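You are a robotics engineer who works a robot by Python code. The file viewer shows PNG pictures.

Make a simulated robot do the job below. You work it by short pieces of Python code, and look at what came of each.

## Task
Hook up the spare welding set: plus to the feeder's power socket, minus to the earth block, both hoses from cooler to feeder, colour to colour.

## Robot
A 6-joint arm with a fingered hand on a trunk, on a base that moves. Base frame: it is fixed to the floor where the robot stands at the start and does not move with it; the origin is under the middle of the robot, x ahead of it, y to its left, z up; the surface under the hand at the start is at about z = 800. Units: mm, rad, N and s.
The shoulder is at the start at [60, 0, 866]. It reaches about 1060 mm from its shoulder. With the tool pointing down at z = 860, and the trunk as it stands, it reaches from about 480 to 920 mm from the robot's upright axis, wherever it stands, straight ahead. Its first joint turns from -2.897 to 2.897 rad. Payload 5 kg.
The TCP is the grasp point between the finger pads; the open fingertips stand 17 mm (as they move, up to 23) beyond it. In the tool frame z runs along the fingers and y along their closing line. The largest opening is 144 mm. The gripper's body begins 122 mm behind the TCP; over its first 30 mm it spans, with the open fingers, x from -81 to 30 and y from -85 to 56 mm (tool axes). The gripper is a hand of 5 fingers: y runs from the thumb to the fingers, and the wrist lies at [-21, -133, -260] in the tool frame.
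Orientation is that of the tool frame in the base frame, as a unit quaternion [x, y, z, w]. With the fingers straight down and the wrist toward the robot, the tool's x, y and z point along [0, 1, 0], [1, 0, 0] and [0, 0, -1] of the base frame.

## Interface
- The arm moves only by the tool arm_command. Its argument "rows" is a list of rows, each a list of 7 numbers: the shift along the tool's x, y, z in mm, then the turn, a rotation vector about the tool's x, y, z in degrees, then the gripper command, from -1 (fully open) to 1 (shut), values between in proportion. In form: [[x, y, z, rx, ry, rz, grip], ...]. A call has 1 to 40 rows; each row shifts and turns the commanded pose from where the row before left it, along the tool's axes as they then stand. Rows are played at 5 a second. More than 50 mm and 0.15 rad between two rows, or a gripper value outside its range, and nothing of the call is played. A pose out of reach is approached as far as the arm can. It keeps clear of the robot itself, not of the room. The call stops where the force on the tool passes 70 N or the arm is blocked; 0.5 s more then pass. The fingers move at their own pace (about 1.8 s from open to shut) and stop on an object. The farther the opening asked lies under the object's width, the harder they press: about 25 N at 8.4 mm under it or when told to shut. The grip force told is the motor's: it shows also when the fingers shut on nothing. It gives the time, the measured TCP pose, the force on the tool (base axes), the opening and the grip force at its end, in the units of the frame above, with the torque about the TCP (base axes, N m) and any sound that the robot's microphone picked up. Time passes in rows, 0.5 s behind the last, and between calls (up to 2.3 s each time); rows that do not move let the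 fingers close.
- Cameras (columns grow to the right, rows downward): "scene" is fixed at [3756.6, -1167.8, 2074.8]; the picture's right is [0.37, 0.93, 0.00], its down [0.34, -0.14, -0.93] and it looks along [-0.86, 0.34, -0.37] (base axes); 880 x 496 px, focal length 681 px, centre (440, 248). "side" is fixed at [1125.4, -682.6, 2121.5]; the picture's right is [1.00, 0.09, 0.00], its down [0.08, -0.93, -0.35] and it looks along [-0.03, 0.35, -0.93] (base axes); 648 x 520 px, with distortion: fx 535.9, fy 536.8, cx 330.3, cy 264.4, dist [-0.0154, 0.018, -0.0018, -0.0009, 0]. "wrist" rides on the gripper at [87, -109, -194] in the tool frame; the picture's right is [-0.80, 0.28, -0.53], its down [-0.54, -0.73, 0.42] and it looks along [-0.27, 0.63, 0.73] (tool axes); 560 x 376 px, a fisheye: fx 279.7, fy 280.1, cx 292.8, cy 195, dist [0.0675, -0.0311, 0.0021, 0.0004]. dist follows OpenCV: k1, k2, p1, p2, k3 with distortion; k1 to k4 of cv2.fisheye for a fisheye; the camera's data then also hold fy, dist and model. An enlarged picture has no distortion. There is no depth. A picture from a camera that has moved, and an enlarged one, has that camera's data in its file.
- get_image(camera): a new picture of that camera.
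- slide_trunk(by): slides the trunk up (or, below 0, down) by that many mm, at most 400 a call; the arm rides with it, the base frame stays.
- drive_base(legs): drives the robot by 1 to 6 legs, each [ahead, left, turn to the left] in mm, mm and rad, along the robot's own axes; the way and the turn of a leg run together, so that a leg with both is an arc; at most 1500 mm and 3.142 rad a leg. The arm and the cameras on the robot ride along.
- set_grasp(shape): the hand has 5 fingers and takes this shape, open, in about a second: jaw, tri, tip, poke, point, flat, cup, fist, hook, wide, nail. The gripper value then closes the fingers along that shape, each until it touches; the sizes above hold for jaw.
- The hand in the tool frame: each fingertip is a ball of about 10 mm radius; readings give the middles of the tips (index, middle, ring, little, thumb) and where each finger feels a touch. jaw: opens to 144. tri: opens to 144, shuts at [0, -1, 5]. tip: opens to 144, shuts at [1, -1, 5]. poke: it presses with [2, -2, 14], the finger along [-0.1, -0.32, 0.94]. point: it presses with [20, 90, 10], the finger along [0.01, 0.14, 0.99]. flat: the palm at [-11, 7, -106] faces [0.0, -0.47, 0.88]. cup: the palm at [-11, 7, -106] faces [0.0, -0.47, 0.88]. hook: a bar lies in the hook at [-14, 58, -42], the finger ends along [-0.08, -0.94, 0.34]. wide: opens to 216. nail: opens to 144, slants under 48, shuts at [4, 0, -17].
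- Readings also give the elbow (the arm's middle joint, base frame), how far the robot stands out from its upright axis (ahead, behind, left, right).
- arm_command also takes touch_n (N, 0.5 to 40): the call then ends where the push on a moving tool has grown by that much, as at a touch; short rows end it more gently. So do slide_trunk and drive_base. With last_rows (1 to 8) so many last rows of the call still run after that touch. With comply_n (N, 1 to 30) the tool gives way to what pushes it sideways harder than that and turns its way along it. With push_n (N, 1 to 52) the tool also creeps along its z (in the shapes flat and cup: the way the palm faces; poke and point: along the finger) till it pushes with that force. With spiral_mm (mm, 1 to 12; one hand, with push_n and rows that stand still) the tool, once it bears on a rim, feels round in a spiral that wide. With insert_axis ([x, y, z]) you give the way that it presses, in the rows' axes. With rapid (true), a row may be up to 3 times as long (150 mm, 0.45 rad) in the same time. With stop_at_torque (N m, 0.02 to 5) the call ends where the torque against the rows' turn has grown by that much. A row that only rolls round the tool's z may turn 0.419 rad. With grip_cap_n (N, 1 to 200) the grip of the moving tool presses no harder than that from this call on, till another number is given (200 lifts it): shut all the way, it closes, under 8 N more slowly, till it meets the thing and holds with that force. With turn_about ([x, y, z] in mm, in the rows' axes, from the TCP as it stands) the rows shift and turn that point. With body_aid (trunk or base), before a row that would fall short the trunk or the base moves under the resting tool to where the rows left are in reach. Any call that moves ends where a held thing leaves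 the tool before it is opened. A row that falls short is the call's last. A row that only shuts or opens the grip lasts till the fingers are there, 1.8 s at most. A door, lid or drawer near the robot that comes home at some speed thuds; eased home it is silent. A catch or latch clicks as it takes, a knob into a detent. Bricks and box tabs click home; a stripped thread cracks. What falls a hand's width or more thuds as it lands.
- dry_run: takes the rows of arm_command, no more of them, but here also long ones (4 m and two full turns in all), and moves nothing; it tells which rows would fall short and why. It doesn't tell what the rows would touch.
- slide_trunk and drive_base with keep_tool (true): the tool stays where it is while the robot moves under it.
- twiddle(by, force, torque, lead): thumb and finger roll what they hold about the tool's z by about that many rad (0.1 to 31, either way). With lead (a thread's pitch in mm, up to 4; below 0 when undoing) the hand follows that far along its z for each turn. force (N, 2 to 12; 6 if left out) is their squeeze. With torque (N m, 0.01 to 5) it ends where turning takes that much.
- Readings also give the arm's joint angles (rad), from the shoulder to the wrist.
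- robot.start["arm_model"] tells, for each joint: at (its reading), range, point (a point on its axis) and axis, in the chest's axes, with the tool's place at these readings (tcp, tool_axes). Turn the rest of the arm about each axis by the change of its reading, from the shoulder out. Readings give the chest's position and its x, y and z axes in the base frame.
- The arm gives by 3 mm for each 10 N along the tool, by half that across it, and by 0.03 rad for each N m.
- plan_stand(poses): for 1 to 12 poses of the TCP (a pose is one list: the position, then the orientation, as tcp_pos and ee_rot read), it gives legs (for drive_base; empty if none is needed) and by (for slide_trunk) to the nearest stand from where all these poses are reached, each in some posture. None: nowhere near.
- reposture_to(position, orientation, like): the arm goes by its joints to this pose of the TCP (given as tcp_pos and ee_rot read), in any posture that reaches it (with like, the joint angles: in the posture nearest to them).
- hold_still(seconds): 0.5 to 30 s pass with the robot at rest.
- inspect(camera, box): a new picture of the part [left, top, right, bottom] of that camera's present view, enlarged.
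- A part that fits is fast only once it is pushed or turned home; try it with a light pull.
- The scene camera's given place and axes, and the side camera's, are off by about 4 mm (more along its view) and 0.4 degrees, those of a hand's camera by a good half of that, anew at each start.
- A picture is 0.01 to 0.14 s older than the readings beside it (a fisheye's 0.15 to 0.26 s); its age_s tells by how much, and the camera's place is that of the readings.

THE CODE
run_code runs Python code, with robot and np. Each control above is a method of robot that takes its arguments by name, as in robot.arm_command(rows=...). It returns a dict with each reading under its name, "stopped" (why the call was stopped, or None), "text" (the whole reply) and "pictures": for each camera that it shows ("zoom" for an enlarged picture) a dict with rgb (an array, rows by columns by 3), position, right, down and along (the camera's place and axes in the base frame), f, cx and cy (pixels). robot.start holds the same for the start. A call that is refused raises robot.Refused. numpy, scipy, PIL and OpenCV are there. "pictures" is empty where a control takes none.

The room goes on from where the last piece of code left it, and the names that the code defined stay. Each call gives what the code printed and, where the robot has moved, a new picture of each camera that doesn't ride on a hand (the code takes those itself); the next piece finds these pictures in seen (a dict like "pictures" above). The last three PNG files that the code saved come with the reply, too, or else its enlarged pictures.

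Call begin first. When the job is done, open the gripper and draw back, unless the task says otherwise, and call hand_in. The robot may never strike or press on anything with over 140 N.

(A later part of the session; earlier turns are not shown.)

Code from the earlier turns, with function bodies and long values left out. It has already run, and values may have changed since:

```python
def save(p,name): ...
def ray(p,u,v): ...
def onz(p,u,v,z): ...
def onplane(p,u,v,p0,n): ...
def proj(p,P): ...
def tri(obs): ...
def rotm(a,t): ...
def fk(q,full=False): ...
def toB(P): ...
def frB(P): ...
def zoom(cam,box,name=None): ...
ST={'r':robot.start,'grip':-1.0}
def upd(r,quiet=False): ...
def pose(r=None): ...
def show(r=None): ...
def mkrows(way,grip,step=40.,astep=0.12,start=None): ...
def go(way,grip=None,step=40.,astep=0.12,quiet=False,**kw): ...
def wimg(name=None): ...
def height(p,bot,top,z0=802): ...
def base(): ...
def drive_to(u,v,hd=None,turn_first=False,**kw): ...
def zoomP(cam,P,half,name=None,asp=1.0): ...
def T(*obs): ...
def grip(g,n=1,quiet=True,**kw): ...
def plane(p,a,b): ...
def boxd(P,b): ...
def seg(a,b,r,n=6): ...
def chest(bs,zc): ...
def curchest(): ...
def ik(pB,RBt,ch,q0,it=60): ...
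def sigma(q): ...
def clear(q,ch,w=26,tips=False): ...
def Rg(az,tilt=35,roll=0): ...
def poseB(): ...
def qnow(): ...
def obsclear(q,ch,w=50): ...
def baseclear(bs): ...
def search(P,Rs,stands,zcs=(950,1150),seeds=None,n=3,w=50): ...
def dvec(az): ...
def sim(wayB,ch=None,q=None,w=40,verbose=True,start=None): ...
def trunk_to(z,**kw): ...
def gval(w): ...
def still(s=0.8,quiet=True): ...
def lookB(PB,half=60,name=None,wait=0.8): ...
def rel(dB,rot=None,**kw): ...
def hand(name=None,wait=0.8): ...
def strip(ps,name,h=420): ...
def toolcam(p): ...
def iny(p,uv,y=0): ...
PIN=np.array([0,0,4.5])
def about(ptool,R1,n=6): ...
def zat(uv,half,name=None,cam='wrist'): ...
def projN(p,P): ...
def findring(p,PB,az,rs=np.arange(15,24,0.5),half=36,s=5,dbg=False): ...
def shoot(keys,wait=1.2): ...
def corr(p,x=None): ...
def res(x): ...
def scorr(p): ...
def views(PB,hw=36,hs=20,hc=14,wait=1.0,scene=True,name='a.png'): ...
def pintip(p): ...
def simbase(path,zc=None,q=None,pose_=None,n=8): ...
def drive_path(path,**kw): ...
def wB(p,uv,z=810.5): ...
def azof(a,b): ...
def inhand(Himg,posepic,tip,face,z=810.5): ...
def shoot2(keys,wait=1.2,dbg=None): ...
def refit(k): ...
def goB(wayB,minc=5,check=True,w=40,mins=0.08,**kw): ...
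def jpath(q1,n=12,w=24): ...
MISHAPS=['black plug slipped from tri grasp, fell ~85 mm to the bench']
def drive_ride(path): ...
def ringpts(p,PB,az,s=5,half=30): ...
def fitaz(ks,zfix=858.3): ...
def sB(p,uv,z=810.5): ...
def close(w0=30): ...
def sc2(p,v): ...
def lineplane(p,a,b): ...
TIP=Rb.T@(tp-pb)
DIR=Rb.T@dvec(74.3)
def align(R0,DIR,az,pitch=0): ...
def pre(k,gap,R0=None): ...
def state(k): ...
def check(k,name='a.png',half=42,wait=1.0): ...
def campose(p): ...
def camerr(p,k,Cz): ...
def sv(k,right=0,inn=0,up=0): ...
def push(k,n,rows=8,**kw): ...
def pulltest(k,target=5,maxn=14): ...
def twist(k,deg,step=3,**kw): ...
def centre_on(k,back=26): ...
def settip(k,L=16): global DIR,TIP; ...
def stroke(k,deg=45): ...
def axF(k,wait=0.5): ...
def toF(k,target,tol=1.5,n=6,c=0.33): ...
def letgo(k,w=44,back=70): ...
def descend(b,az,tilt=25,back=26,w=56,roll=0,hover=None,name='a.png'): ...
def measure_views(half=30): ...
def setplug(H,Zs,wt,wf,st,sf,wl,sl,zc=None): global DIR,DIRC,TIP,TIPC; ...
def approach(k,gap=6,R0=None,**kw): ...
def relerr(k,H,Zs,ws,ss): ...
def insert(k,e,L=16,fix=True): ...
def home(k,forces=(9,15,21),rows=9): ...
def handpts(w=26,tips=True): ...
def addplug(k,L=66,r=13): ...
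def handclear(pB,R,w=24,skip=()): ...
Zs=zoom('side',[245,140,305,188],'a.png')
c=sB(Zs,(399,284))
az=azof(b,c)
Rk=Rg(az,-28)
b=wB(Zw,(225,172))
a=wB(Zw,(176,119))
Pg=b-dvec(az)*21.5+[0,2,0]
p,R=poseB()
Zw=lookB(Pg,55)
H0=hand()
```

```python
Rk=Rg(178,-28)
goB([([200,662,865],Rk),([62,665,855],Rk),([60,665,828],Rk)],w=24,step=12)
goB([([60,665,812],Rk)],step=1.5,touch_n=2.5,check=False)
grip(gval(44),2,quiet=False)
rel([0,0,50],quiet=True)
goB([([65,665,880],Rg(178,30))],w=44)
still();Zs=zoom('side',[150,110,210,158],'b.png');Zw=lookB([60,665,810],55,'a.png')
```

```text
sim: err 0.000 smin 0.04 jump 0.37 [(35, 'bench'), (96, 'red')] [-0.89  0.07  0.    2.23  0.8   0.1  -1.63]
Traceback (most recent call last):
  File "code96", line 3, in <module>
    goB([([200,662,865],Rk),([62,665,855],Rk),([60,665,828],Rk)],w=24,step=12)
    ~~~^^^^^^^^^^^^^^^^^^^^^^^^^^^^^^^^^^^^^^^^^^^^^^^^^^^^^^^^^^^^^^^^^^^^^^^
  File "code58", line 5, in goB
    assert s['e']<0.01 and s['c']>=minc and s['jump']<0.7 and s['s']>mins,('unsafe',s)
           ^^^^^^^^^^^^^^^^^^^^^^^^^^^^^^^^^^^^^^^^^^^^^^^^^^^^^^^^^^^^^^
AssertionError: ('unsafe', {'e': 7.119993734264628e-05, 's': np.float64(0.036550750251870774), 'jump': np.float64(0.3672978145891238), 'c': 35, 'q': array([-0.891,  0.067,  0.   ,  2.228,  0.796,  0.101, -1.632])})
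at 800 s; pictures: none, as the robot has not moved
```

```python
way=[([200,662,865],Rk),([62,665,855],Rk),([60,665,818],Rk),([60,665,880],Rk),([60,665,880],Rg(178,30)),([58,665,818],Rg(178,30))]
for zc in (800,860):
    ch=chest(base(),zc);q,e=ik(*poseB(),ch,qnow());print(zc,clear(q,ch));sim(way,ch=ch,q=q)
trunk_to(820,keep_tool=True)
goB([([200,662,865],Rk),([62,665,855],Rk),([60,665,828],Rk)],w=24,step=12)
goB([([60,665,812],Rk)],step=1.5,touch_n=2.5,check=False)
grip(gval(44),2,quiet=False)
rel([0,0,50],quiet=True)
goB([([65,665,880],Rg(178,30))],w=44)
still();Zs=zoom('side',[150,110,210,158],'b.png');Zw=lookB([60,665,810],55,'a.png')
```

```text
800 [(63, 'bench'), (72, 'red')]
sim: err 0.000 smin 0.18 jump 0.11 [(25, 'bench'), (81, 'red')] [-0.54  0.42  0.    1.42  0.32  1.66 -1.52]
860 [(63, 'bench'), (72, 'red')]
sim: err 0.000 smin 0.13 jump 0.12 [(25, 'bench'), (81, 'red')] [-0.54  0.47  0.    1.51  0.39  1.55 -1.57]
t 802.2 stop None | B [317.2 656.2 855.3] F_B [0.1 0.2 0. ] M_B [ 0.01  0.03 -0.04] w 19.9 gf 24.4 q [-0.54  0.41  0.    1.33  0.25  0.83 -1.62]
    touch: [[1.1, 12.3, 5.2], -, -, -, [-0.4, -10.1, 3.5]]
   chest 820.0
sim: err 0.000 smin 0.17 jump 0.11 [(35, 'bench'), (96, 'red')] [-0.89 -0.12  0.    2.05  0.03  0.5  -1.05]
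t 807.7 stop None | B [ 59.  665.9 828.2] F_B [ 0.9 -0.2 -0.9] M_B [-0.    0.01  0.05] w 19.9 gf 24.8 q [-0.9  -0.11  0.    2.04 -0.    0.5  -1.02]
    touch: [[2.4, 12.1, 5.0], -, -, -, [1.1, -9.2, 4.4]] / joints allow a turn about the tool's z of: [0.0, -1.745]
t 809.8 stop stopped in row 8: the force on the tool changed by as much as was asked; the commanded pose now lies on the row's line, as far along as the tool got | B [ 60.9 665.  819.7] F_B [-0.3 -0.7 -0.1] M_B [ 0.   -0.01  0.02] w 20.2 gf 24.9 q [-0.89 -0.11  0.    2.06  0.06  0.47 -1.07]
    touch: [[2.1, 12.4, 4.7], -, -, -, [1.2, -10.7, 2.9]] / joints allow a turn about the tool's z of: [0.0, -1.745] / stopped in row 8: the force on the tool changed by as much as was asked; the commanded pose now lies on the row's line, as far along as the tool got
t 811.6 stop None | B [ 61.  665.  819.7] F_B [ 0.5  0.2 -0.7] M_B [ 0.02 -0.04 -0.02] w 44.0 gf 0.0 q [-0.89 -0.11  0.    2.06  0.06  0.47 -1.07]
    mean force: [0.0, 0.01, 0.09] / joints allow a turn about the tool's z of: [0.0, -1.745]
sim: err 0.000 smin 0.25 jump 0.11 [(73, 'wall'), (77, 'red')] [-0.54  0.41  0.    1.33  0.27  1.76 -1.49]
t 815.8 stop None | B [ 65.5 664.8 880.3] F_B [ 0.3 -0.2  0.5] M_B [-0.   -0.02  0.04] w 43.6 gf 0.1 q [-0.53  0.41  0.    1.34  0.27  1.76 -1.49]
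    joints allow a turn about the tool's z of: [2.269, -0.873]
at 817 s; pictures: scene, side, b.png, a.png
```

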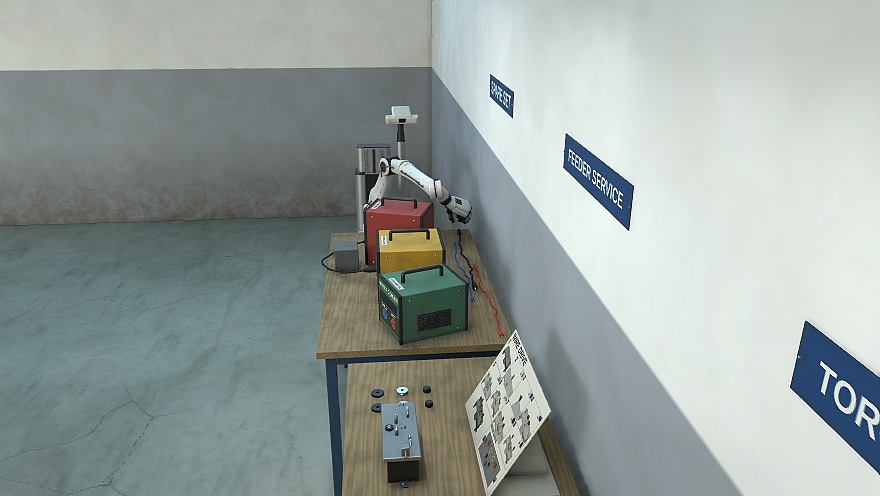

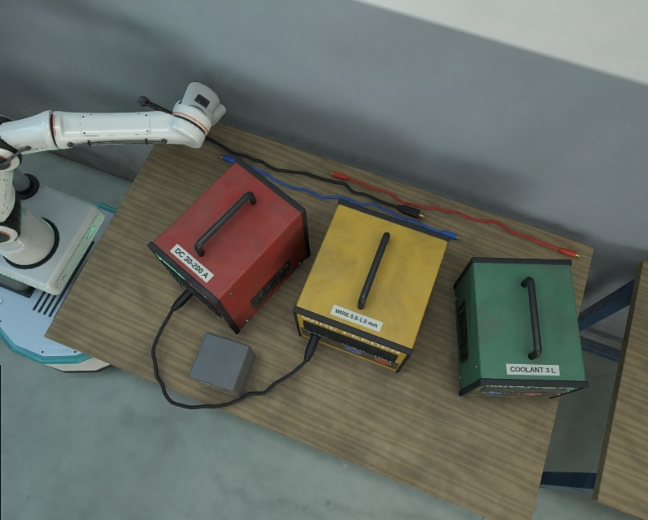

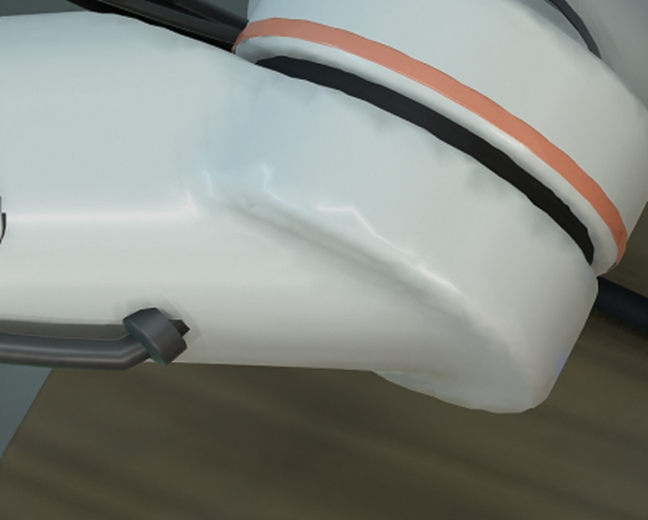

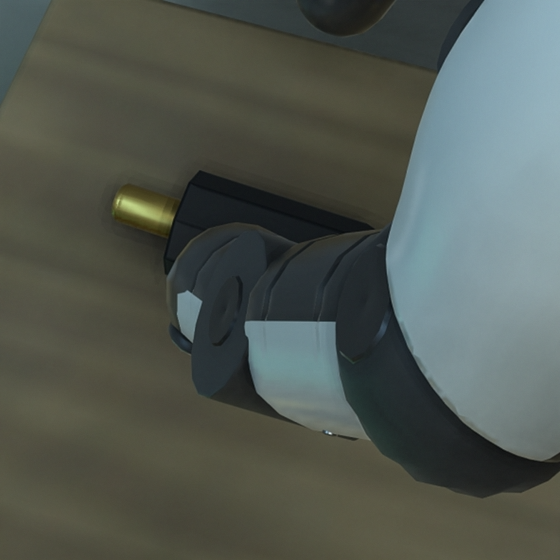

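```python
b=wB(Zw,(183,222));a=wB(Zw,(114,203));az=azof(wB(Zw,(200,171)),wB(Zw,(365,222)));print(b,a,azof(a,b),az)
az=(az+azof(a,b)%360)/2 if az>0 else (az%360+azof(a,b)%360)/2
Zw=descend(b,az,tilt=30,w=46,name=None)
pb,Rb=Zw['pose'];close();H0=hand(wait=0.5);strip([Zw,H0],'a.png')
p,R=poseB()
goB([(p+[0,0,40],R),([70,640,1050],Rg(178,50))],step=20,astep=0.07,w=24,minc=-5)
trunk_to(1150)
```

```text
[ 37.971 663.996 810.5  ] [ 21.324 663.914 810.5  ] -179.71758092463256 178.15606718113577
sim: err 0.000 smin 0.34 jump 0.06 [(37, 'bench'), (75, 'red')] [-0.53  0.44  0.    1.42  0.32  1.68 -1.55]
t 819.2 stop None | B [ 64.6 663.1 826.2] F_B [-0.1  0.5 -0.5] M_B [-0.01  0.01  0.01] w 45.3 gf 0.2 q [-0.54  0.44  0.    1.42  0.32  1.67 -1.55]
    joints allow a turn about the tool's z of: [2.443, -0.873]
t 821.6 stop stopped in row 9: the force on the tool changed by as much as was asked; the commanded pose now lies on the row's line, as far along as the tool got | B [ 62.7 663.6 818.9] F_B [-0.3  0.   0.4] M_B [-0.03  0.03  0.01] w 45.7 gf 0.0 q [-0.54  0.44  0.    1.44  0.33  1.65 -1.56]
    touch: [-, -, -, -, [-8.1, -37.9, 17.1]] / joints allow a turn about the tool's z of: [2.443, -1.047] / stopped in row 9: the force on the tool changed by as much as was asked; the commanded pose now lies on the row's line, as far along as the tool got
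t 824.8 stop stopped in row 1: the held thing left the tool; the commanded pose is now the measured one | B [ 63.4 663.4 817.7] F_B [ 0.2 -0.4  0.1] M_B [ 0.    0.   -0.03] w 23.3 gf 24.2 q [-0.54  0.44  0.    1.44  0.33  1.65 -1.56]
    mean force: [-0.06, 0.22, -0.29] / touch: [[1.7, 12.1, 5.1], -, -, -, [-0.9, -10.0, 3.1]] / joints allow a turn about the tool's z of: [2.443, -1.047] / stopped in row 1: the held thing left the tool; the commanded pose is now the measured one
sim: err 0.000 smin 0.18 jump 0.13 [(47, 'bench'), (56, 'red')] [-0.44  0.64  0.    0.73  0.05  2.54 -1.47]
t 828.2 stop None | B [  69.6  639.8 1050.5] F_B [ 0.1  0.8 -0.7] M_B [0.05 0.01 0.04] w 22.8 gf 24.9 q [-0.44  0.64  0.    0.73  0.06  2.53 -1.46]
    touch: [[2.5, 11.7, 5.3], -, -, -, [0.8, -9.8, 3.3]] / joints allow a turn about the tool's z of: [1.047, -0.349]
t 833.0 stop None | B [  70.8  641.3 1378.6] F_B [ 1.1  0.  -2.1] M_B [0.02 0.05 0.01] w 22.1 gf 24.5 q [-0.44  0.64  0.    0.72  0.05  2.54 -1.46]
    touch: [[3.8, 12.0, 5.0], -, -, -, [2.0, -10.4, 3.0]]
   chest 1148.0
at 833 s; pictures: scene, side, a.png
```

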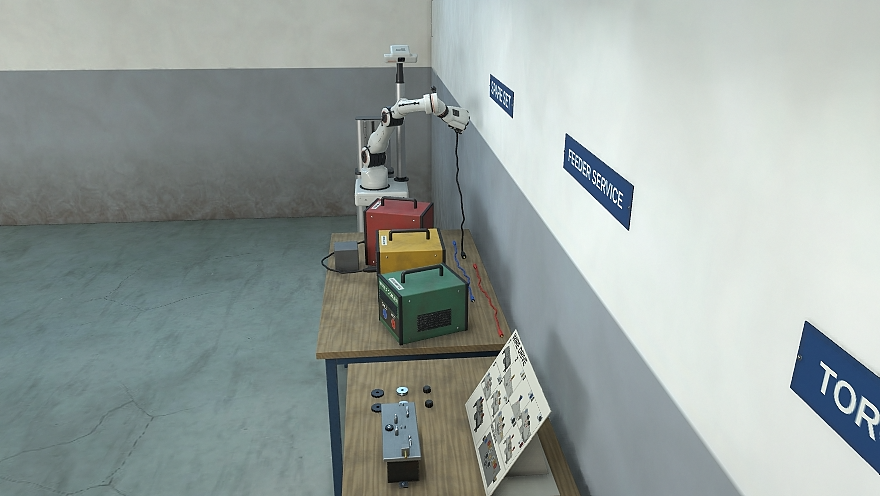

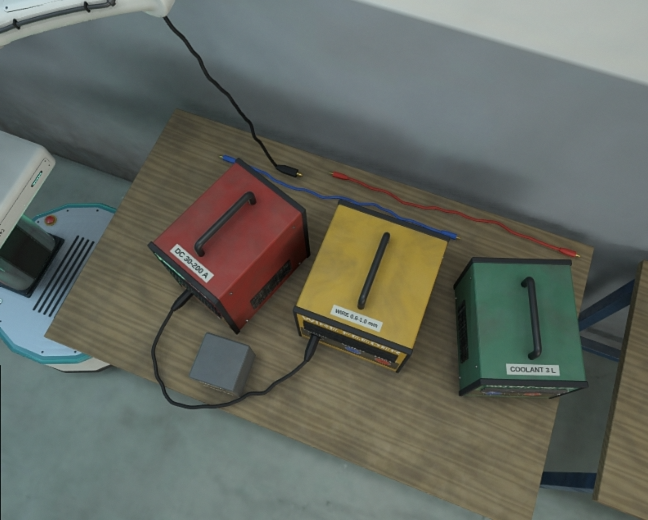

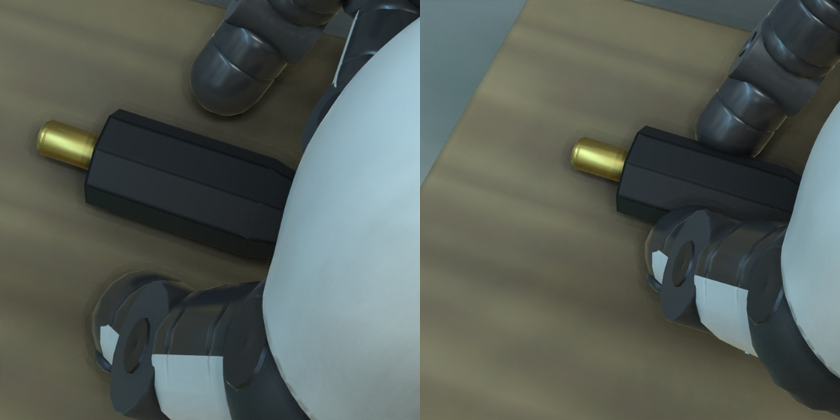

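```python
goB([([70,690,1440],Rg(130,55)),([60,705,1485],Rg(90,58)),([80,690,1495],Rg(85,58))],step=10,astep=0.06,w=24)
still(1.5)
Za=zoom('side',[130,60,330,220],'a.png')
```

```text
sim: err 0.000 smin 0.20 jump 0.28 [(98, 'wall'), (226, 'wall')] [-0.83 -0.3   0.    1.67 -0.3   0.73  1.13]
t 839.5 stop None | B [  79.8  691.  1495.8] F_B [ 0.8 -0.1 -2.2] M_B [ 0.06 -0.04  0.  ] w 22.3 gf 25.1 q [-0.83 -0.29  0.    1.67 -0.29  0.73  1.13]
    touch: [[0.8, 12.2, 3.9], -, -, -, [1.9, -10.2, 3.0]] / joints allow a turn about the tool's z of: [1.571, -0.349]
at 842 s; pictures: scene, side, a.png
```

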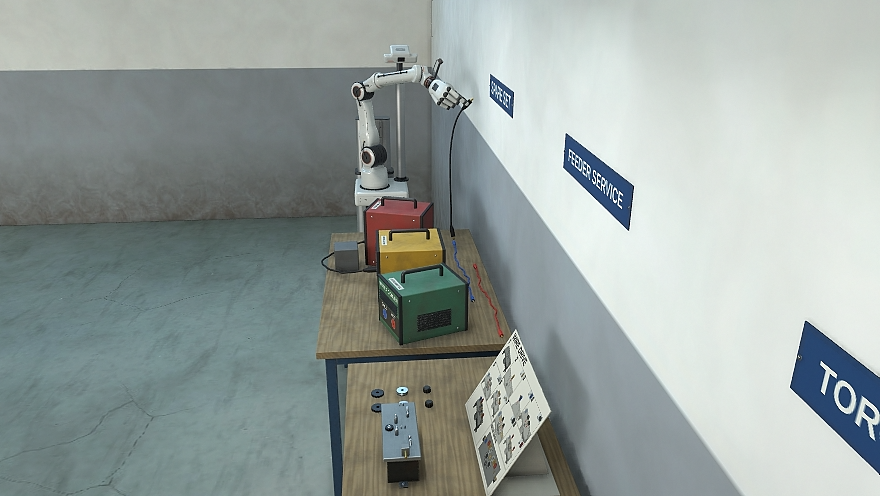

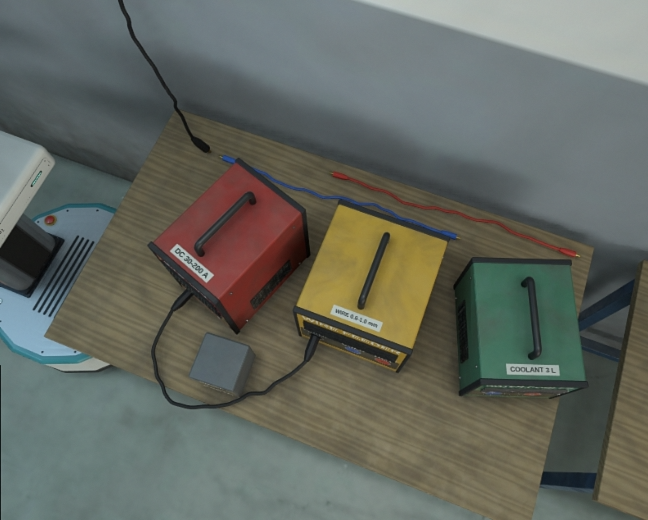

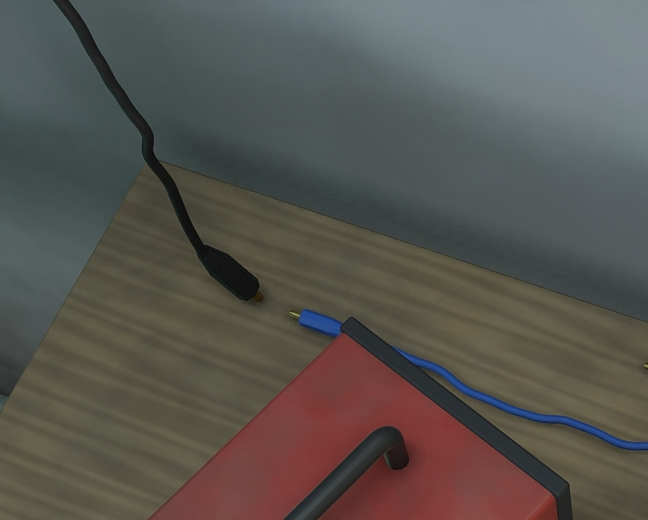

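```python
goB([([90,560,1485],Rg(85,58)),([105,500,1440],Rg(85,55)),([115,400,1345],Rg(82,50))],step=12,astep=0.06,w=24)
path=[[-370,0,30],[-345,-150,50],[-200,-310,60],[20,-410,75]]
q,em,bc=simbase(path);assert em<0.01 and bc>10
drive_path(path,keep_tool=True)
goB([([140,310,1230],Rg(80,42))],step=15,astep=0.06,w=24)
H1=hand('a.png')
```

```text
sim: err 0.000 smin 0.20 jump 0.13 [(152, 'wall'), (272, 'wall')] [ 0.07 -0.57  0.    2.17  0.59  1.   -0.24]
t 850.7 stop None | B [ 115.5  399.4 1342.6] F_B [ 0.1 -0.1 -1.3] M_B [ 0.05 -0.02  0.  ] w 22.3 gf 24.6 q [ 0.08 -0.57  0.    2.17  0.59  1.01 -0.25]
    touch: [[0.4, 12.8, 3.5], -, -, -, [0.1, -9.2, 2.7]] / joints allow a turn about the tool's z of: [2.269, -1.745]
simbase err 0.000 s 0.15 jump 0.14 baseclear 53 [-0.41  0.34  0.    1.27 -1.36  1.32  2.05]
t 860.6 stop None | B [ 117.6  396.5 1343.4] F_B [ 0.2  0.1 -1.5] M_B [ 0.02 -0.   -0.03] w 22.8 gf 24.8 q [-0.04 -0.38  0.    2.04  0.03  0.53  0.77]
    touch: [[0.5, 11.9, 3.8], -, -, -, [0.1, -10.3, 2.7]]
   base [-368.6    4.5   29.3]
t 867.6 stop None | B [ 117.2  396.1 1343.8] F_B [ 0.2 -0.6 -0.1] M_B [ 0.02 -0.02  0.01] w 22.8 gf 25.4 q [ 0.01 -0.14  0.    1.83 -0.57  0.54  1.48]
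    touch: [[1.4, 11.8, 3.2], -, -, -, [1.9, -10.2, 3.2]]
   base [-341.2 -146.4   50.4]
t 874.3 stop None | B [ 114.1  397.  1343.2] F_B [ 0.1 -1.  -0.9] M_B [ 0.03 -0.01 -0.04] w 22.8 gf 25.3 q [-0.26  0.08  0.    1.59 -1.11  0.88  1.97]
    touch: [[1.4, 11.8, 4.3], -, -, -, [-0.8, -9.4, 2.4]]
   base [-201.8 -312.2   60. ]
t 882.2 stop None | B [ 118.2  397.5 1342.8] F_B [ 0.  -0.1 -0.5] M_B [ 0.02 -0.04 -0.01] w 22.8 gf 25.2 q [-0.4   0.32  0.    1.3  -1.36  1.32  2.07]
    touch: [[0.6, 11.6, 3.8], -, -, -, [1.2, -10.7, 4.3]]
   base [  15.9 -400.8   75.1]
sim: err 0.000 smin 0.31 jump 0.09 [(165, 'red'), (319, 'red')] [-0.37  0.16  0.    1.71 -1.34  1.23  2.21]
t 885.5 stop None | B [ 138.2  307.4 1229.9] F_B [-0.5 -0.5 -1.6] M_B [ 0.02 -0.01  0.01] w 22.8 gf 25.4 q [-0.38  0.15  0.    1.71 -1.33  1.24  2.2 ]
    touch: [[1.2, 11.9, 4.0], -, -, -, [1.9, -9.5, 3.9]] / joints allow a turn about the tool's z of: [2.094, -1.396]
at 887 s; pictures: scene, side, a.png
```

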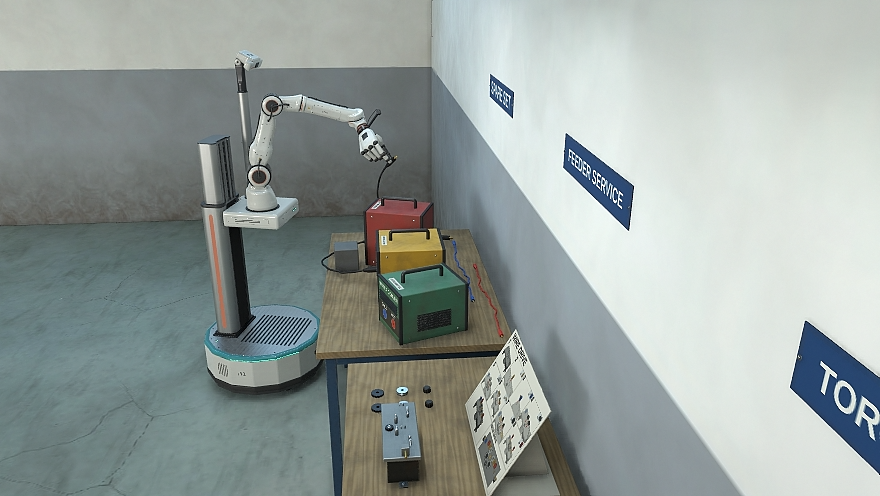

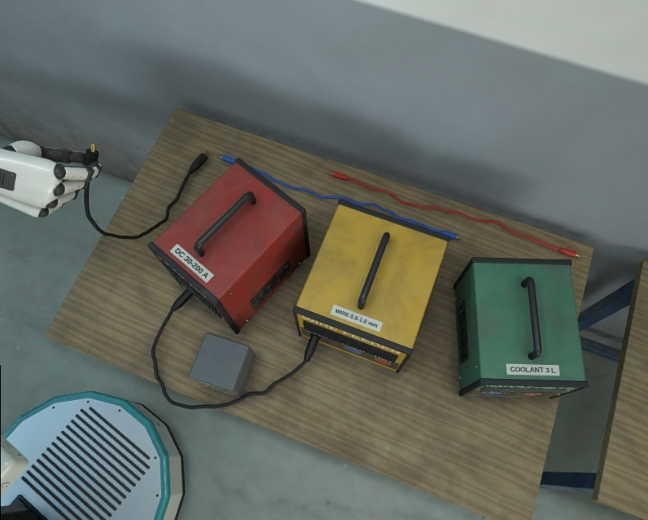

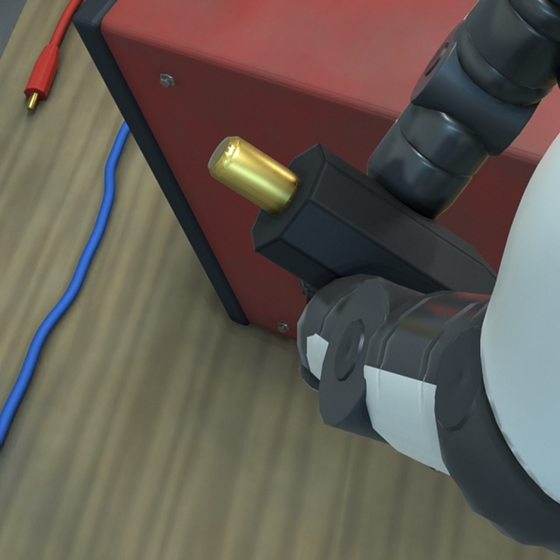

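```python
goB([([175,215,1100],Rg(75,30))],step=15,astep=0.06,w=24,quiet=True)
drive_path([[170,-500,85]],keep_tool=True)
trunk_to(840,keep_tool=True)
goB([([190,160,940],Rg(65,10)),([195,150,835],Rg(60,-2))],step=15,astep=0.06,w=24)
goB([([195,150,815],Rg(60,-2))],step=1.5,touch_n=2.5,check=False)
H4=hand()
def reseat(az,tilt,cap=5,n=12):
    grip(1,3,grip_cap_n=cap)
    goB(about(PIN,Rg(az,tilt),n),astep=0.06,minc=-5,w=24)
    grip(1,3,grip_cap_n=12);grip(1,3,quiet=False,grip_cap_n=200)
reseat(60,30)
H5=hand();show();strip([H4,H5],'a.png')
Zs=zoomP('side',frB(poseB()[0]+[8,15,-8]),26,'b.png',648/520)
```

```text
t 895.3 stop None | B [ 173.   216.2 1101.2] F_B [-0.3  0.4 -0.5] M_B [0.02 0.01 0.02] w 22.8 gf 24.9 q [-0.38  0.45  0.    1.55 -1.3   1.5   2.2 ]
    touch: [[0.9, 12.4, 3.8], -, -, -, [1.4, -10.2, 4.1]]
   base [ 168.3 -508.3   85. ]
t 900.7 stop None | B [ 172.8  216.3 1100.3] F_B [-0.2  0.1 -0.9] M_B [ 0.05  0.02 -0.03] w 22.8 gf 25.3 q [-0.38  0.52  0.    0.67 -1.67  2.27  1.22]
    touch: [[1.3, 11.8, 3.6], -, -, -, [0.2, -10.6, 4.0]]
   chest 840.5
sim: err 0.000 smin 0.14 jump 0.07 [(27, 'p_plus'), (92, 'red')] [-0.24  0.66  0.    1.   -1.43  2.43  1.24]
t 905.6 stop None | B [195.7 149.7 834.5] F_B [ 1.1 -0.1 -0.9] M_B [-0.01  0.02 -0.07] w 22.8 gf 25.6 q [-0.24  0.65  0.    1.02 -1.43  2.42  1.25]
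    touch: [[0.3, 11.7, 3.5], -, -, -, [0.4, -9.8, 4.3]] / joints allow a turn about the tool's z of: [0.175, -4.014]
t 908.6 stop stopped in row 13: the force on the tool changed by as much as was asked; the commanded pose now lies on the row's line, as far along as the tool got | B [195.7 150.4 820.4] F_B [ 0.7 -0.4  0.6] M_B [-0.01 -0.02 -0.06] w 22.8 gf 25.0 q [-0.24  0.66  0.    1.04 -1.39  2.38  1.3 ]
    touch: [[1.0, 12.3, 4.2], -, -, -, [0.8, -9.6, 3.7]] / joints allow a turn about the tool's z of: [0.175, -4.014] / stopped in row 13: the force on the tool changed by as much as was asked; the commanded pose now lies on the row's line, as far along as the tool got
sim: err 0.000 smin 0.20 jump 0.09 [(26, 'p_plus'), (99, 'red')] [-0.39  0.37  0.    1.59 -1.33  1.77  2.24]
t 913.6 stop None | B [193.4 147.4 820.3] F_B [1.6 0.  1.4] M_B [ 0.09 -0.06 -0.08] w 20.6 gf 5.0 q [-0.4   0.37  0.    1.6  -1.33  1.76  2.24]
    touch: [[1.9, 12.4, 6.5], -, -, -, [-1.3, -11.1, 3.9]] / joints allow a turn about the tool's z of: [1.396, -2.094]
t 915.2 stop None | B [193.8 148.7 820.2] F_B [-0.9  0.6  0.5] M_B [-0.01 -0.01 -0.13] w 19.8 gf 24.7 q [-0.4   0.37  0.    1.59 -1.33  1.77  2.24]
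    mean force: [0.2, -0.13, 0.02] / touch: [[3.7, 11.9, 5.7], -, -, -, [-1.6, -10.5, 3.5]] / joints allow a turn about the tool's z of: [1.396, -2.094]
t 916.0 stop None | B [193.8 148.7 820.3] F_B [ 0.7 -0.4  0. ] M_B [ 0.02  0.03 -0.12] w 19.8 gf 24.8 q [-0.39  0.37  0.    1.59 -1.33  1.77  2.24]
    mean force: [-0.05, 0.4, 0.17] / touch: [[3.0, 12.2, 4.8], -, -, -, [-0.9, -10.7, 3.5]]
at 916 s; pictures: scene, side, a.png, b.png
```

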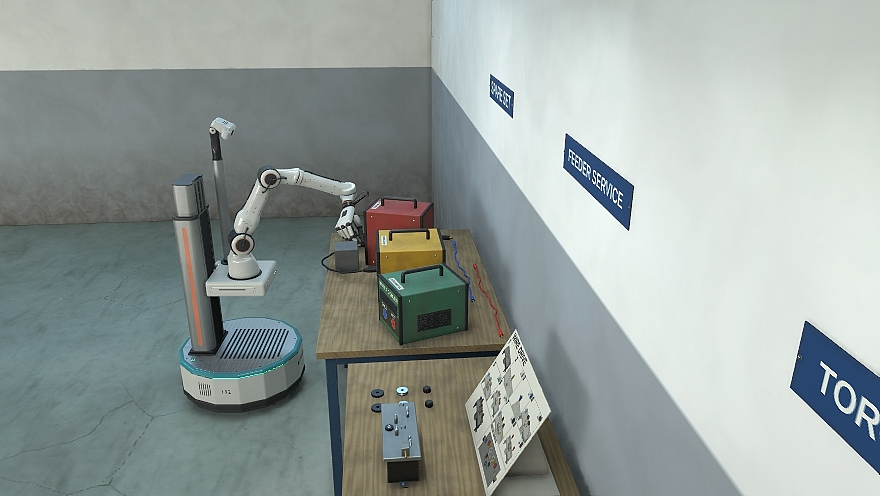

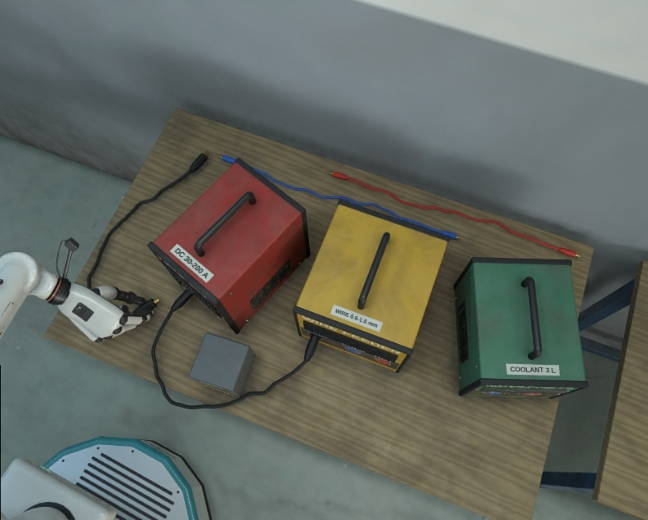

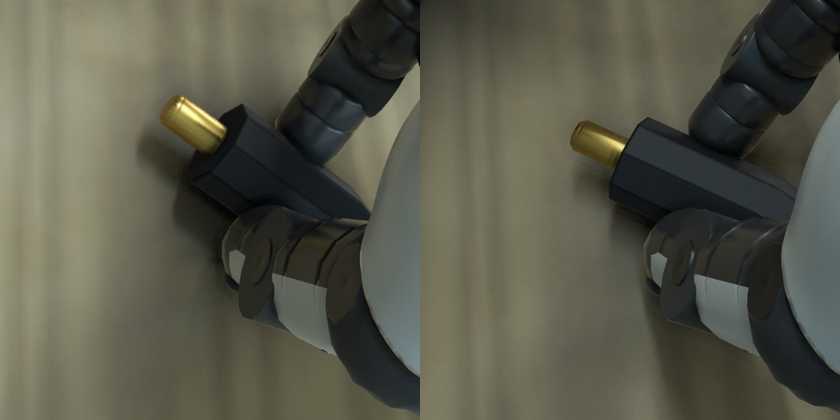

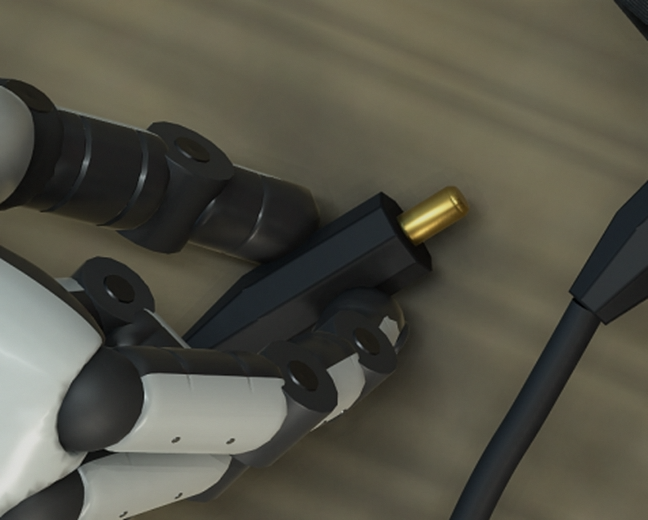

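```python
p,R=poseB()
goB([([195,140,900],Rg(62,32,-5)),([260,70,950],Rg(72,32,-12)),([350,-10,965],Rg(85,30,-15))],step=15,astep=0.06,w=24,minc=0)
drive_path([[430,-700,90]],keep_tool=True)
goB([([440,-70,940],Rg(98,28,-18)),([460,-60,866],Rg(100,25,-20))],step=15,astep=0.06,w=24)
H,Zs=measure_views(26);Zc=zoomP('scene',frB(poseB()[0]),16,'c.png',1.2);show()
```

```text
sim: err 0.000 smin 0.32 jump 0.09 [(50, 'p_plus'), (160, 'bench')] [-0.15 -0.41  0.    2.18 -1.47  1.4   1.78]
t 921.7 stop None | B [352.2 -10.1 964.6] F_B [-0.5  0.1 -0.3] M_B [ 0.04  0.   -0.09] w 19.8 gf 25.0 q [-0.15 -0.41  0.    2.18 -1.46  1.4   1.78]
    touch: [[4.2, 11.4, 5.5], -, -, -, [1.1, -11.5, 4.8]] / joints allow a turn about the tool's z of: [2.618, 0.0]
t 929.7 stop None | B [350.7  -7.9 963.2] F_B [-0.6  0.8 -1.3] M_B [ 0.05 -0.01 -0.12] w 19.9 gf 24.9 q [-0.51  0.34  0.    1.39 -1.65  1.93  1.74]
    touch: [[4.6, 12.6, 6.1], -, -, -, [1.4, -10.9, 4.7]]
   base [ 430.1 -696.5   89.8]
sim: err 0.000 smin 0.34 jump 0.15 [(85, 'earth'), (197, 'earth')] [-0.34  0.05  0.    2.01 -1.6   1.37  2.01]
t 933.1 stop None | B [459.5 -62.  864.9] F_B [-0.2  0.4 -1.1] M_B [ 0.08  0.01 -0.12] w 19.3 gf 25.0 q [-0.34  0.05  0.    2.01 -1.6   1.38  2.01]
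    touch: [[3.7, 10.0, 7.0], -, -, -, [0.7, -11.7, 8.0]] / joints allow a turn about the tool's z of: [2.269, -1.396]
t 934.1 stop None | B [459.4 -62.  864.9] F_B [-0.2  0.  -0.3] M_B [ 0.02  0.06 -0.1 ] w 19.2 gf 25.0 q [-0.34  0.05  0.    2.01 -1.6   1.38  2.  ]
    mean force: [-0.29, 0.47, -0.6] / touch: [[4.5, 10.1, 7.7], -, -, -, [0.8, -10.7, 6.9]]
at 934 s; pictures: scene, side, a.png, b.png, c.png
```

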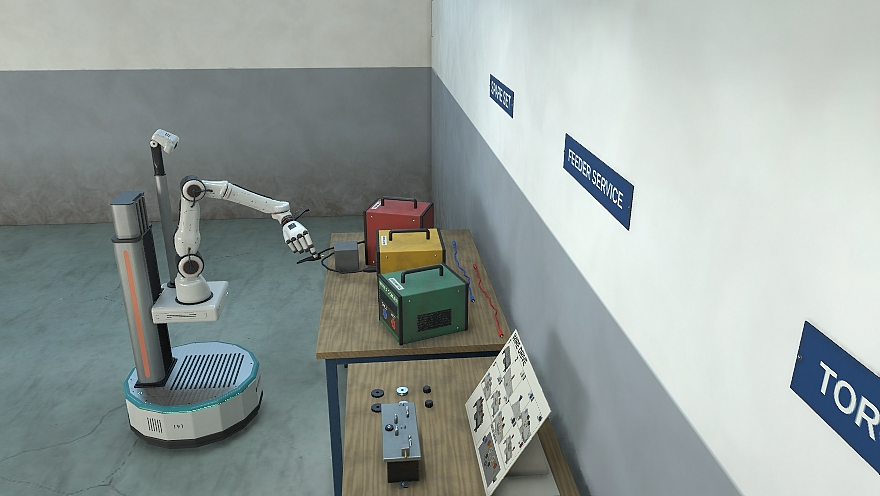

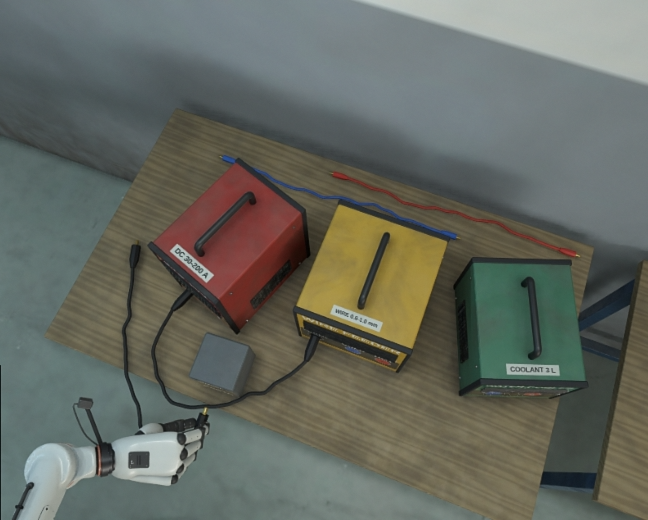

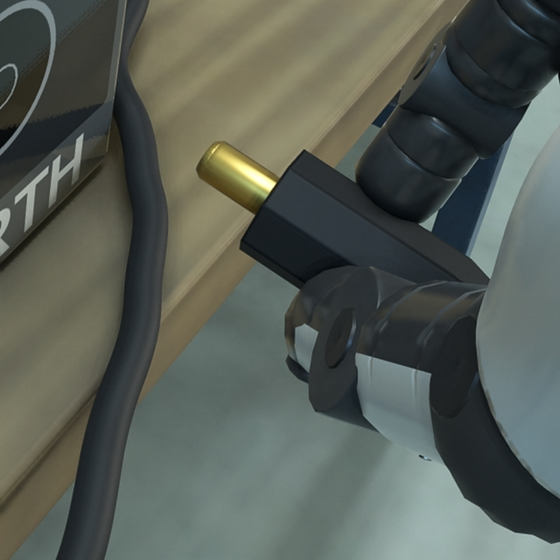

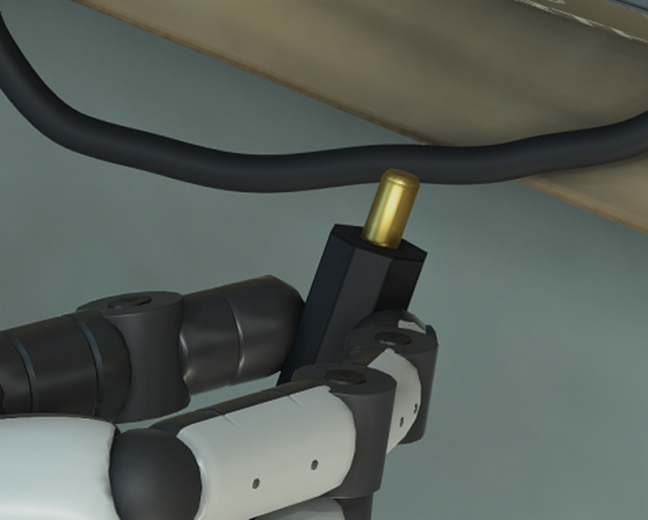

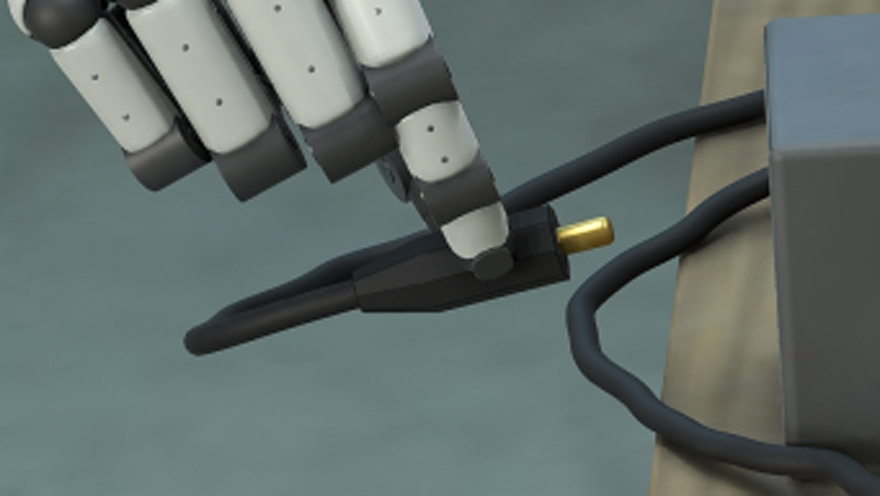

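```python
setplug(H,Zs,(208,159),(273,200),(402,177),(380,240),((304,150),(357,184)),((333,226),(279,380)))
ft=np.array(ST['r']['fingertips']);print(ft[[0,4]])
def axisoff():
    ft=np.array(ST['r']['fingertips'])
    for f in ft[[0,4]]:
        d=f-TIP;print('  finger: behind tip %.1f, offset from axis'%(-d@DIR),(d-DIR*(d@DIR)).round(1))
axisoff()
pb,Rb=H['pose'];n=lineplane(Zc,(612,229),(357,295));d=Rb@DIR;print('scene pitch',np.degrees(np.arctan2(-(n[0]*d[0]+n[1]*d[1])/n[2],np.hypot(d[0],d[1]))))
```

```text
tip [460.1 -17.3 862.2] [2.0, 2.0] face [460.8 -32.3 859.2] [2.6, 2.6] L 15.3 az/pitch pts (92.7, np.float64(11.3)) lines (92.7, np.float64(11.5))
TIP [37.5  6.8 23.5] DIR [0.942 0.182 0.281] tilt 16.6
[[  2.5  17.3   4.3]
 [  4.1 -17.9   4.6]]
  finger: behind tip 36.5, offset from axis [-0.6 17.1 -8.9]
  finger: behind tip 41.3, offset from axis [  5.5 -17.2  -7.3]
scene pitch 12.36733425373566
at 934 s; pictures: none, as the robot has not moved
```

```python
for tgt,Rt in [([205,140,836],Rg(62,15,0)),([215,120,836],Rg(65,15,0)),([220,110,836],Rg(75,17,0))]:
    way=[([400,-45,890],Rg(92,24,-15)),([290,40,892],Rg(75,20,-7)),([tgt[0],tgt[1],875],Rt),(tgt,Rt)]
    s=sim(way,w=24)
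    if s['e']<0.005 and s['s']>0.09 and s['c']>5: break
else: raise SystemExit('no way')
goB(way,step=35,astep=0.11,w=24,check=False)
goB([([tgt[0],tgt[1],815],Rt)],step=3,touch_n=2.5,check=False)
H=hand('a.png',wait=0.5);show()
```

```text
sim: err 0.768 smin 0.00 jump 0.51 [(-55, 'bench'), (60, 'bench')] [-0.47  1.04  0.    0.43 -1.16  2.25  1.87]
sim: err 0.620 smin 0.00 jump 0.51 [(-53, 'bench'), (91, 'bench')] [-0.47  1.04  0.    0.43 -1.27  2.29  1.74]
sim: err 0.215 smin 0.03 jump 0.31 [(20, 'bench'), (161, 'bench')] [-0.49  1.04  0.    0.43 -1.43  2.28  1.52]
Traceback (most recent call last):
  File "code104", line 6, in <module>
    else: raise SystemExit('no way')
          ^^^^^^^^^^^^^^^^^^^^^^^^^^
SystemExit: no way
at 934 s; pictures: none, as the robot has not moved
```

```python
goB([([385,-70,915],Rg(80,20,-8))],step=35,astep=0.11,w=24)
drive_to(235,-490)
p,R=poseB()
goB([([p[0],p[1],836],Rg(58,15,0))],step=30,astep=0.11,w=24,minc=0)
goB([([p[0],p[1],815],Rg(58,15,0))],step=3,touch_n=2.5,check=False)
H=hand('a.png',wait=0.5);show()
```

```text
sim: err 0.000 smin 0.32 jump 0.13 [(89, 'earth'), (203, 'earth')] [-0.43  0.26  0.    1.51 -1.47  1.97  1.7 ]
t 936.0 stop None | B [385.2 -70.8 917.6] F_B [-0.5 -0.   0.2] M_B [ 0.02  0.03 -0.04] w 18.2 gf 25.3 q [-0.43  0.25  0.    1.51 -1.47  1.98  1.68]
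    touch: [[3.0, 9.5, 6.9], -, -, -, [0.1, -9.9, 7.6]] / joints allow a turn about the tool's z of: [1.92, -1.745]
t 938.0 stop None | B [190.3 132.9 917.5] F_B [ 0.1 -0.8 -1. ] M_B [ 0.03 -0.01  0.03] w 18.1 gf 25.1 q [-0.43  0.25  0.    1.52 -1.46  1.97  1.69]
    touch: [[2.8, 10.5, 6.7], -, -, -, [-0.6, -9.8, 7.3]]
   base [ 230.1 -491.7   90. ]
sim: err 0.000 smin 0.27 jump 0.05 [(46, 'bench'), (154, 'red')] [-0.35  0.45  0.    1.36 -1.31  2.14  1.85]
t 939.3 stop None | B [189.2 133.3 837.5] F_B [-1.  -1.9 -0.5] M_B [-0.08  0.05  0.01] w 18.6 gf 23.5 q [-0.35  0.45  0.    1.36 -1.31  2.14  1.85]
    touch: [[2.8, 10.1, 6.5], -, -, -, [-0.2, -9.5, 7.0]] / joints allow a turn about the tool's z of: [1.571, -2.094] / heard: thud
t 940.9 stop stopped in row 4: the force on the tool changed by as much as was asked; the commanded pose now lies on the row's line, as far along as the tool got | B [189.3 132.6 829.6] F_B [ 0.3 -1.6  1.1] M_B [-0.    0.01  0.01] w 15.5 gf 25.2 q [-0.35  0.45  0.    1.38 -1.3   2.12  1.87]
    touch: [[0.4, 8.7, 7.2], -, -, -, [0.3, -8.4, 5.6]] / joints allow a turn about the tool's z of: [1.571, -2.094] / stopped in row 4: the force on the tool changed by as much as was asked; the commanded pose now lies on the row's line, as far along as the tool got
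t 941.7 stop None | B [189.6 132.7 829.6] F_B [ 0.3 -0.7  1.9] M_B [0.   0.02 0.09] w 15.5 gf 25.5 q [-0.35  0.46  0.    1.37 -1.3   2.12  1.87]
    mean force: [0.01, -0.91, 1.76] / touch: [[0.0, 8.5, 7.7], -, -, -, [1.5, -7.9, 5.9]]
at 942 s; pictures: scene, side, a.png
```

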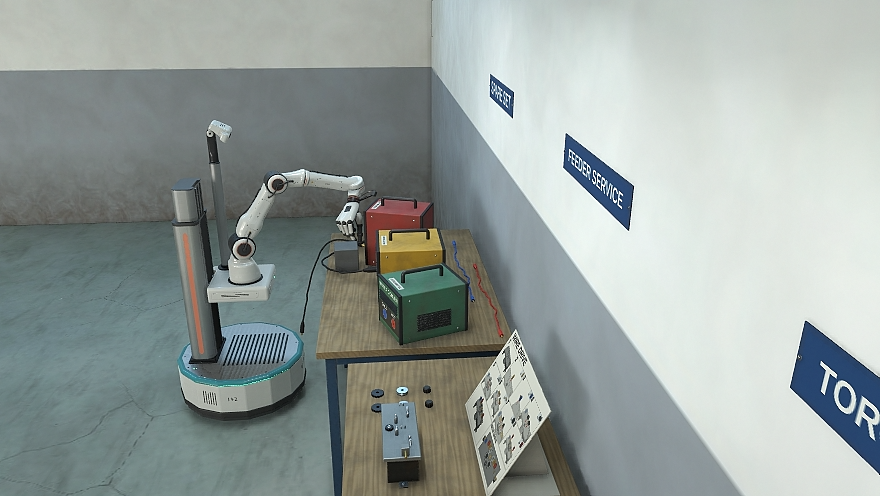

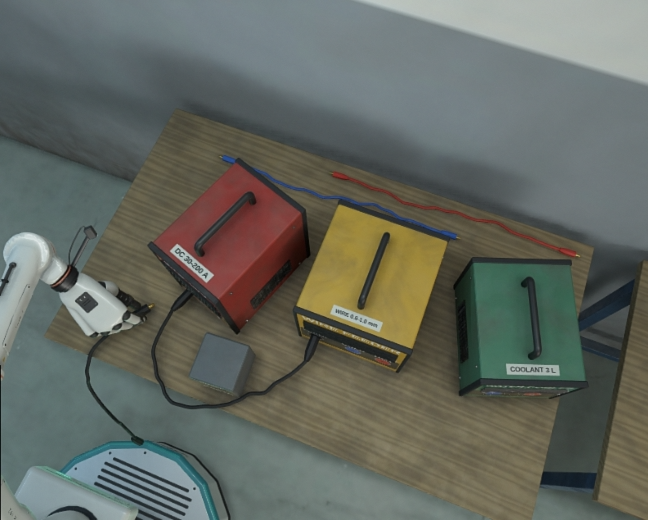

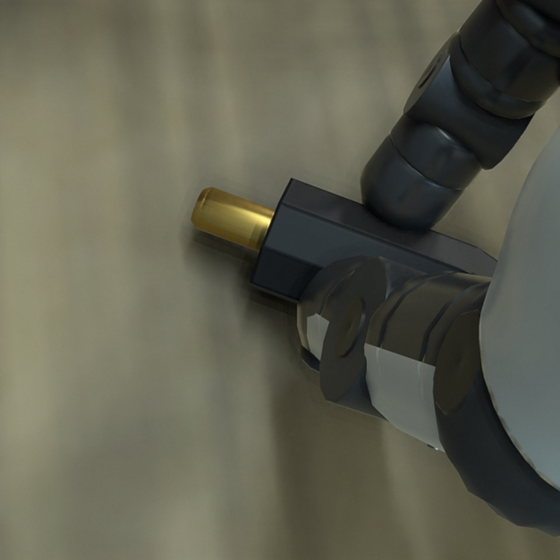

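```python
MISHAPS.append('second black lead: loose plug slid off the front edge and swung down (thud heard), other end still held')
def pressdown(n,cap,rows=6,g=1.0):
    pb,Rb=poseB();ax=Rb.T@np.array([0,0,-1.]);ST['grip']=g
    r=upd(robot.arm_command(rows=[[0,0,0,0,0,0,float(g)]]*rows,push_n=n,insert_axis=[float(a) for a in ax],grip_cap_n=cap));print('    tips',r['fingertips'][0],r['fingertips'][4]);return r
pressdown(10,10,5)
pressdown(16,3,10)
H=hand('a.png',wait=0.5);show()
```

```text
t 946.6 stop None | B [188.  133.1 828.3] F_B [ 0.2 -1.4  8.3] M_B [-0.02 -0.06 -0.01] w 15.5 gf 7.6 q [-0.35  0.45  0.    1.38 -1.28  2.1   1.89]
    mean force: [-0.45, -1.76, 7.03] / touch: [[-0.1, 9.2, 7.0], -, -, -, [0.1, -8.0, 8.8]] / joints allow a turn about the tool's z of: [1.571, -2.094]
    tips [0.7, 15.4, 4.9] [0.9, -17.3, 3.9]
t 949.2 stop None | B [188.9 133.  823.5] F_B [ 0.4 -2.  14.1] M_B [ 0.   -0.01 -0.01] w 18.0 gf 2.8 q [-0.35  0.45  0.    1.39 -1.28  2.09  1.9 ]
    mean force: [-0.4, -1.01, 13.69] / touch: [[-0.3, 10.3, 6.6], -, -, -, [0.8, -9.5, 7.1]] / joints allow a turn about the tool's z of: [1.571, -2.094]
    tips [1.3, 17.9, 4.6] [0.8, -18.2, 4.0]
t 950.0 stop None | B [189.  133.1 823.4] F_B [ 1.  -2.4 15.1] M_B [ 0.05 -0.01  0.01] w 18.0 gf 3.5 q [-0.35  0.45  0.    1.39 -1.28  2.09  1.9 ]
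    mean force: [-0.45, -1.86, 14.34] / touch: [[0.2, 9.7, 7.0], -, -, -, [0.2, -10.7, 8.0]]
at 951 s; pictures: scene, side, a.png
```

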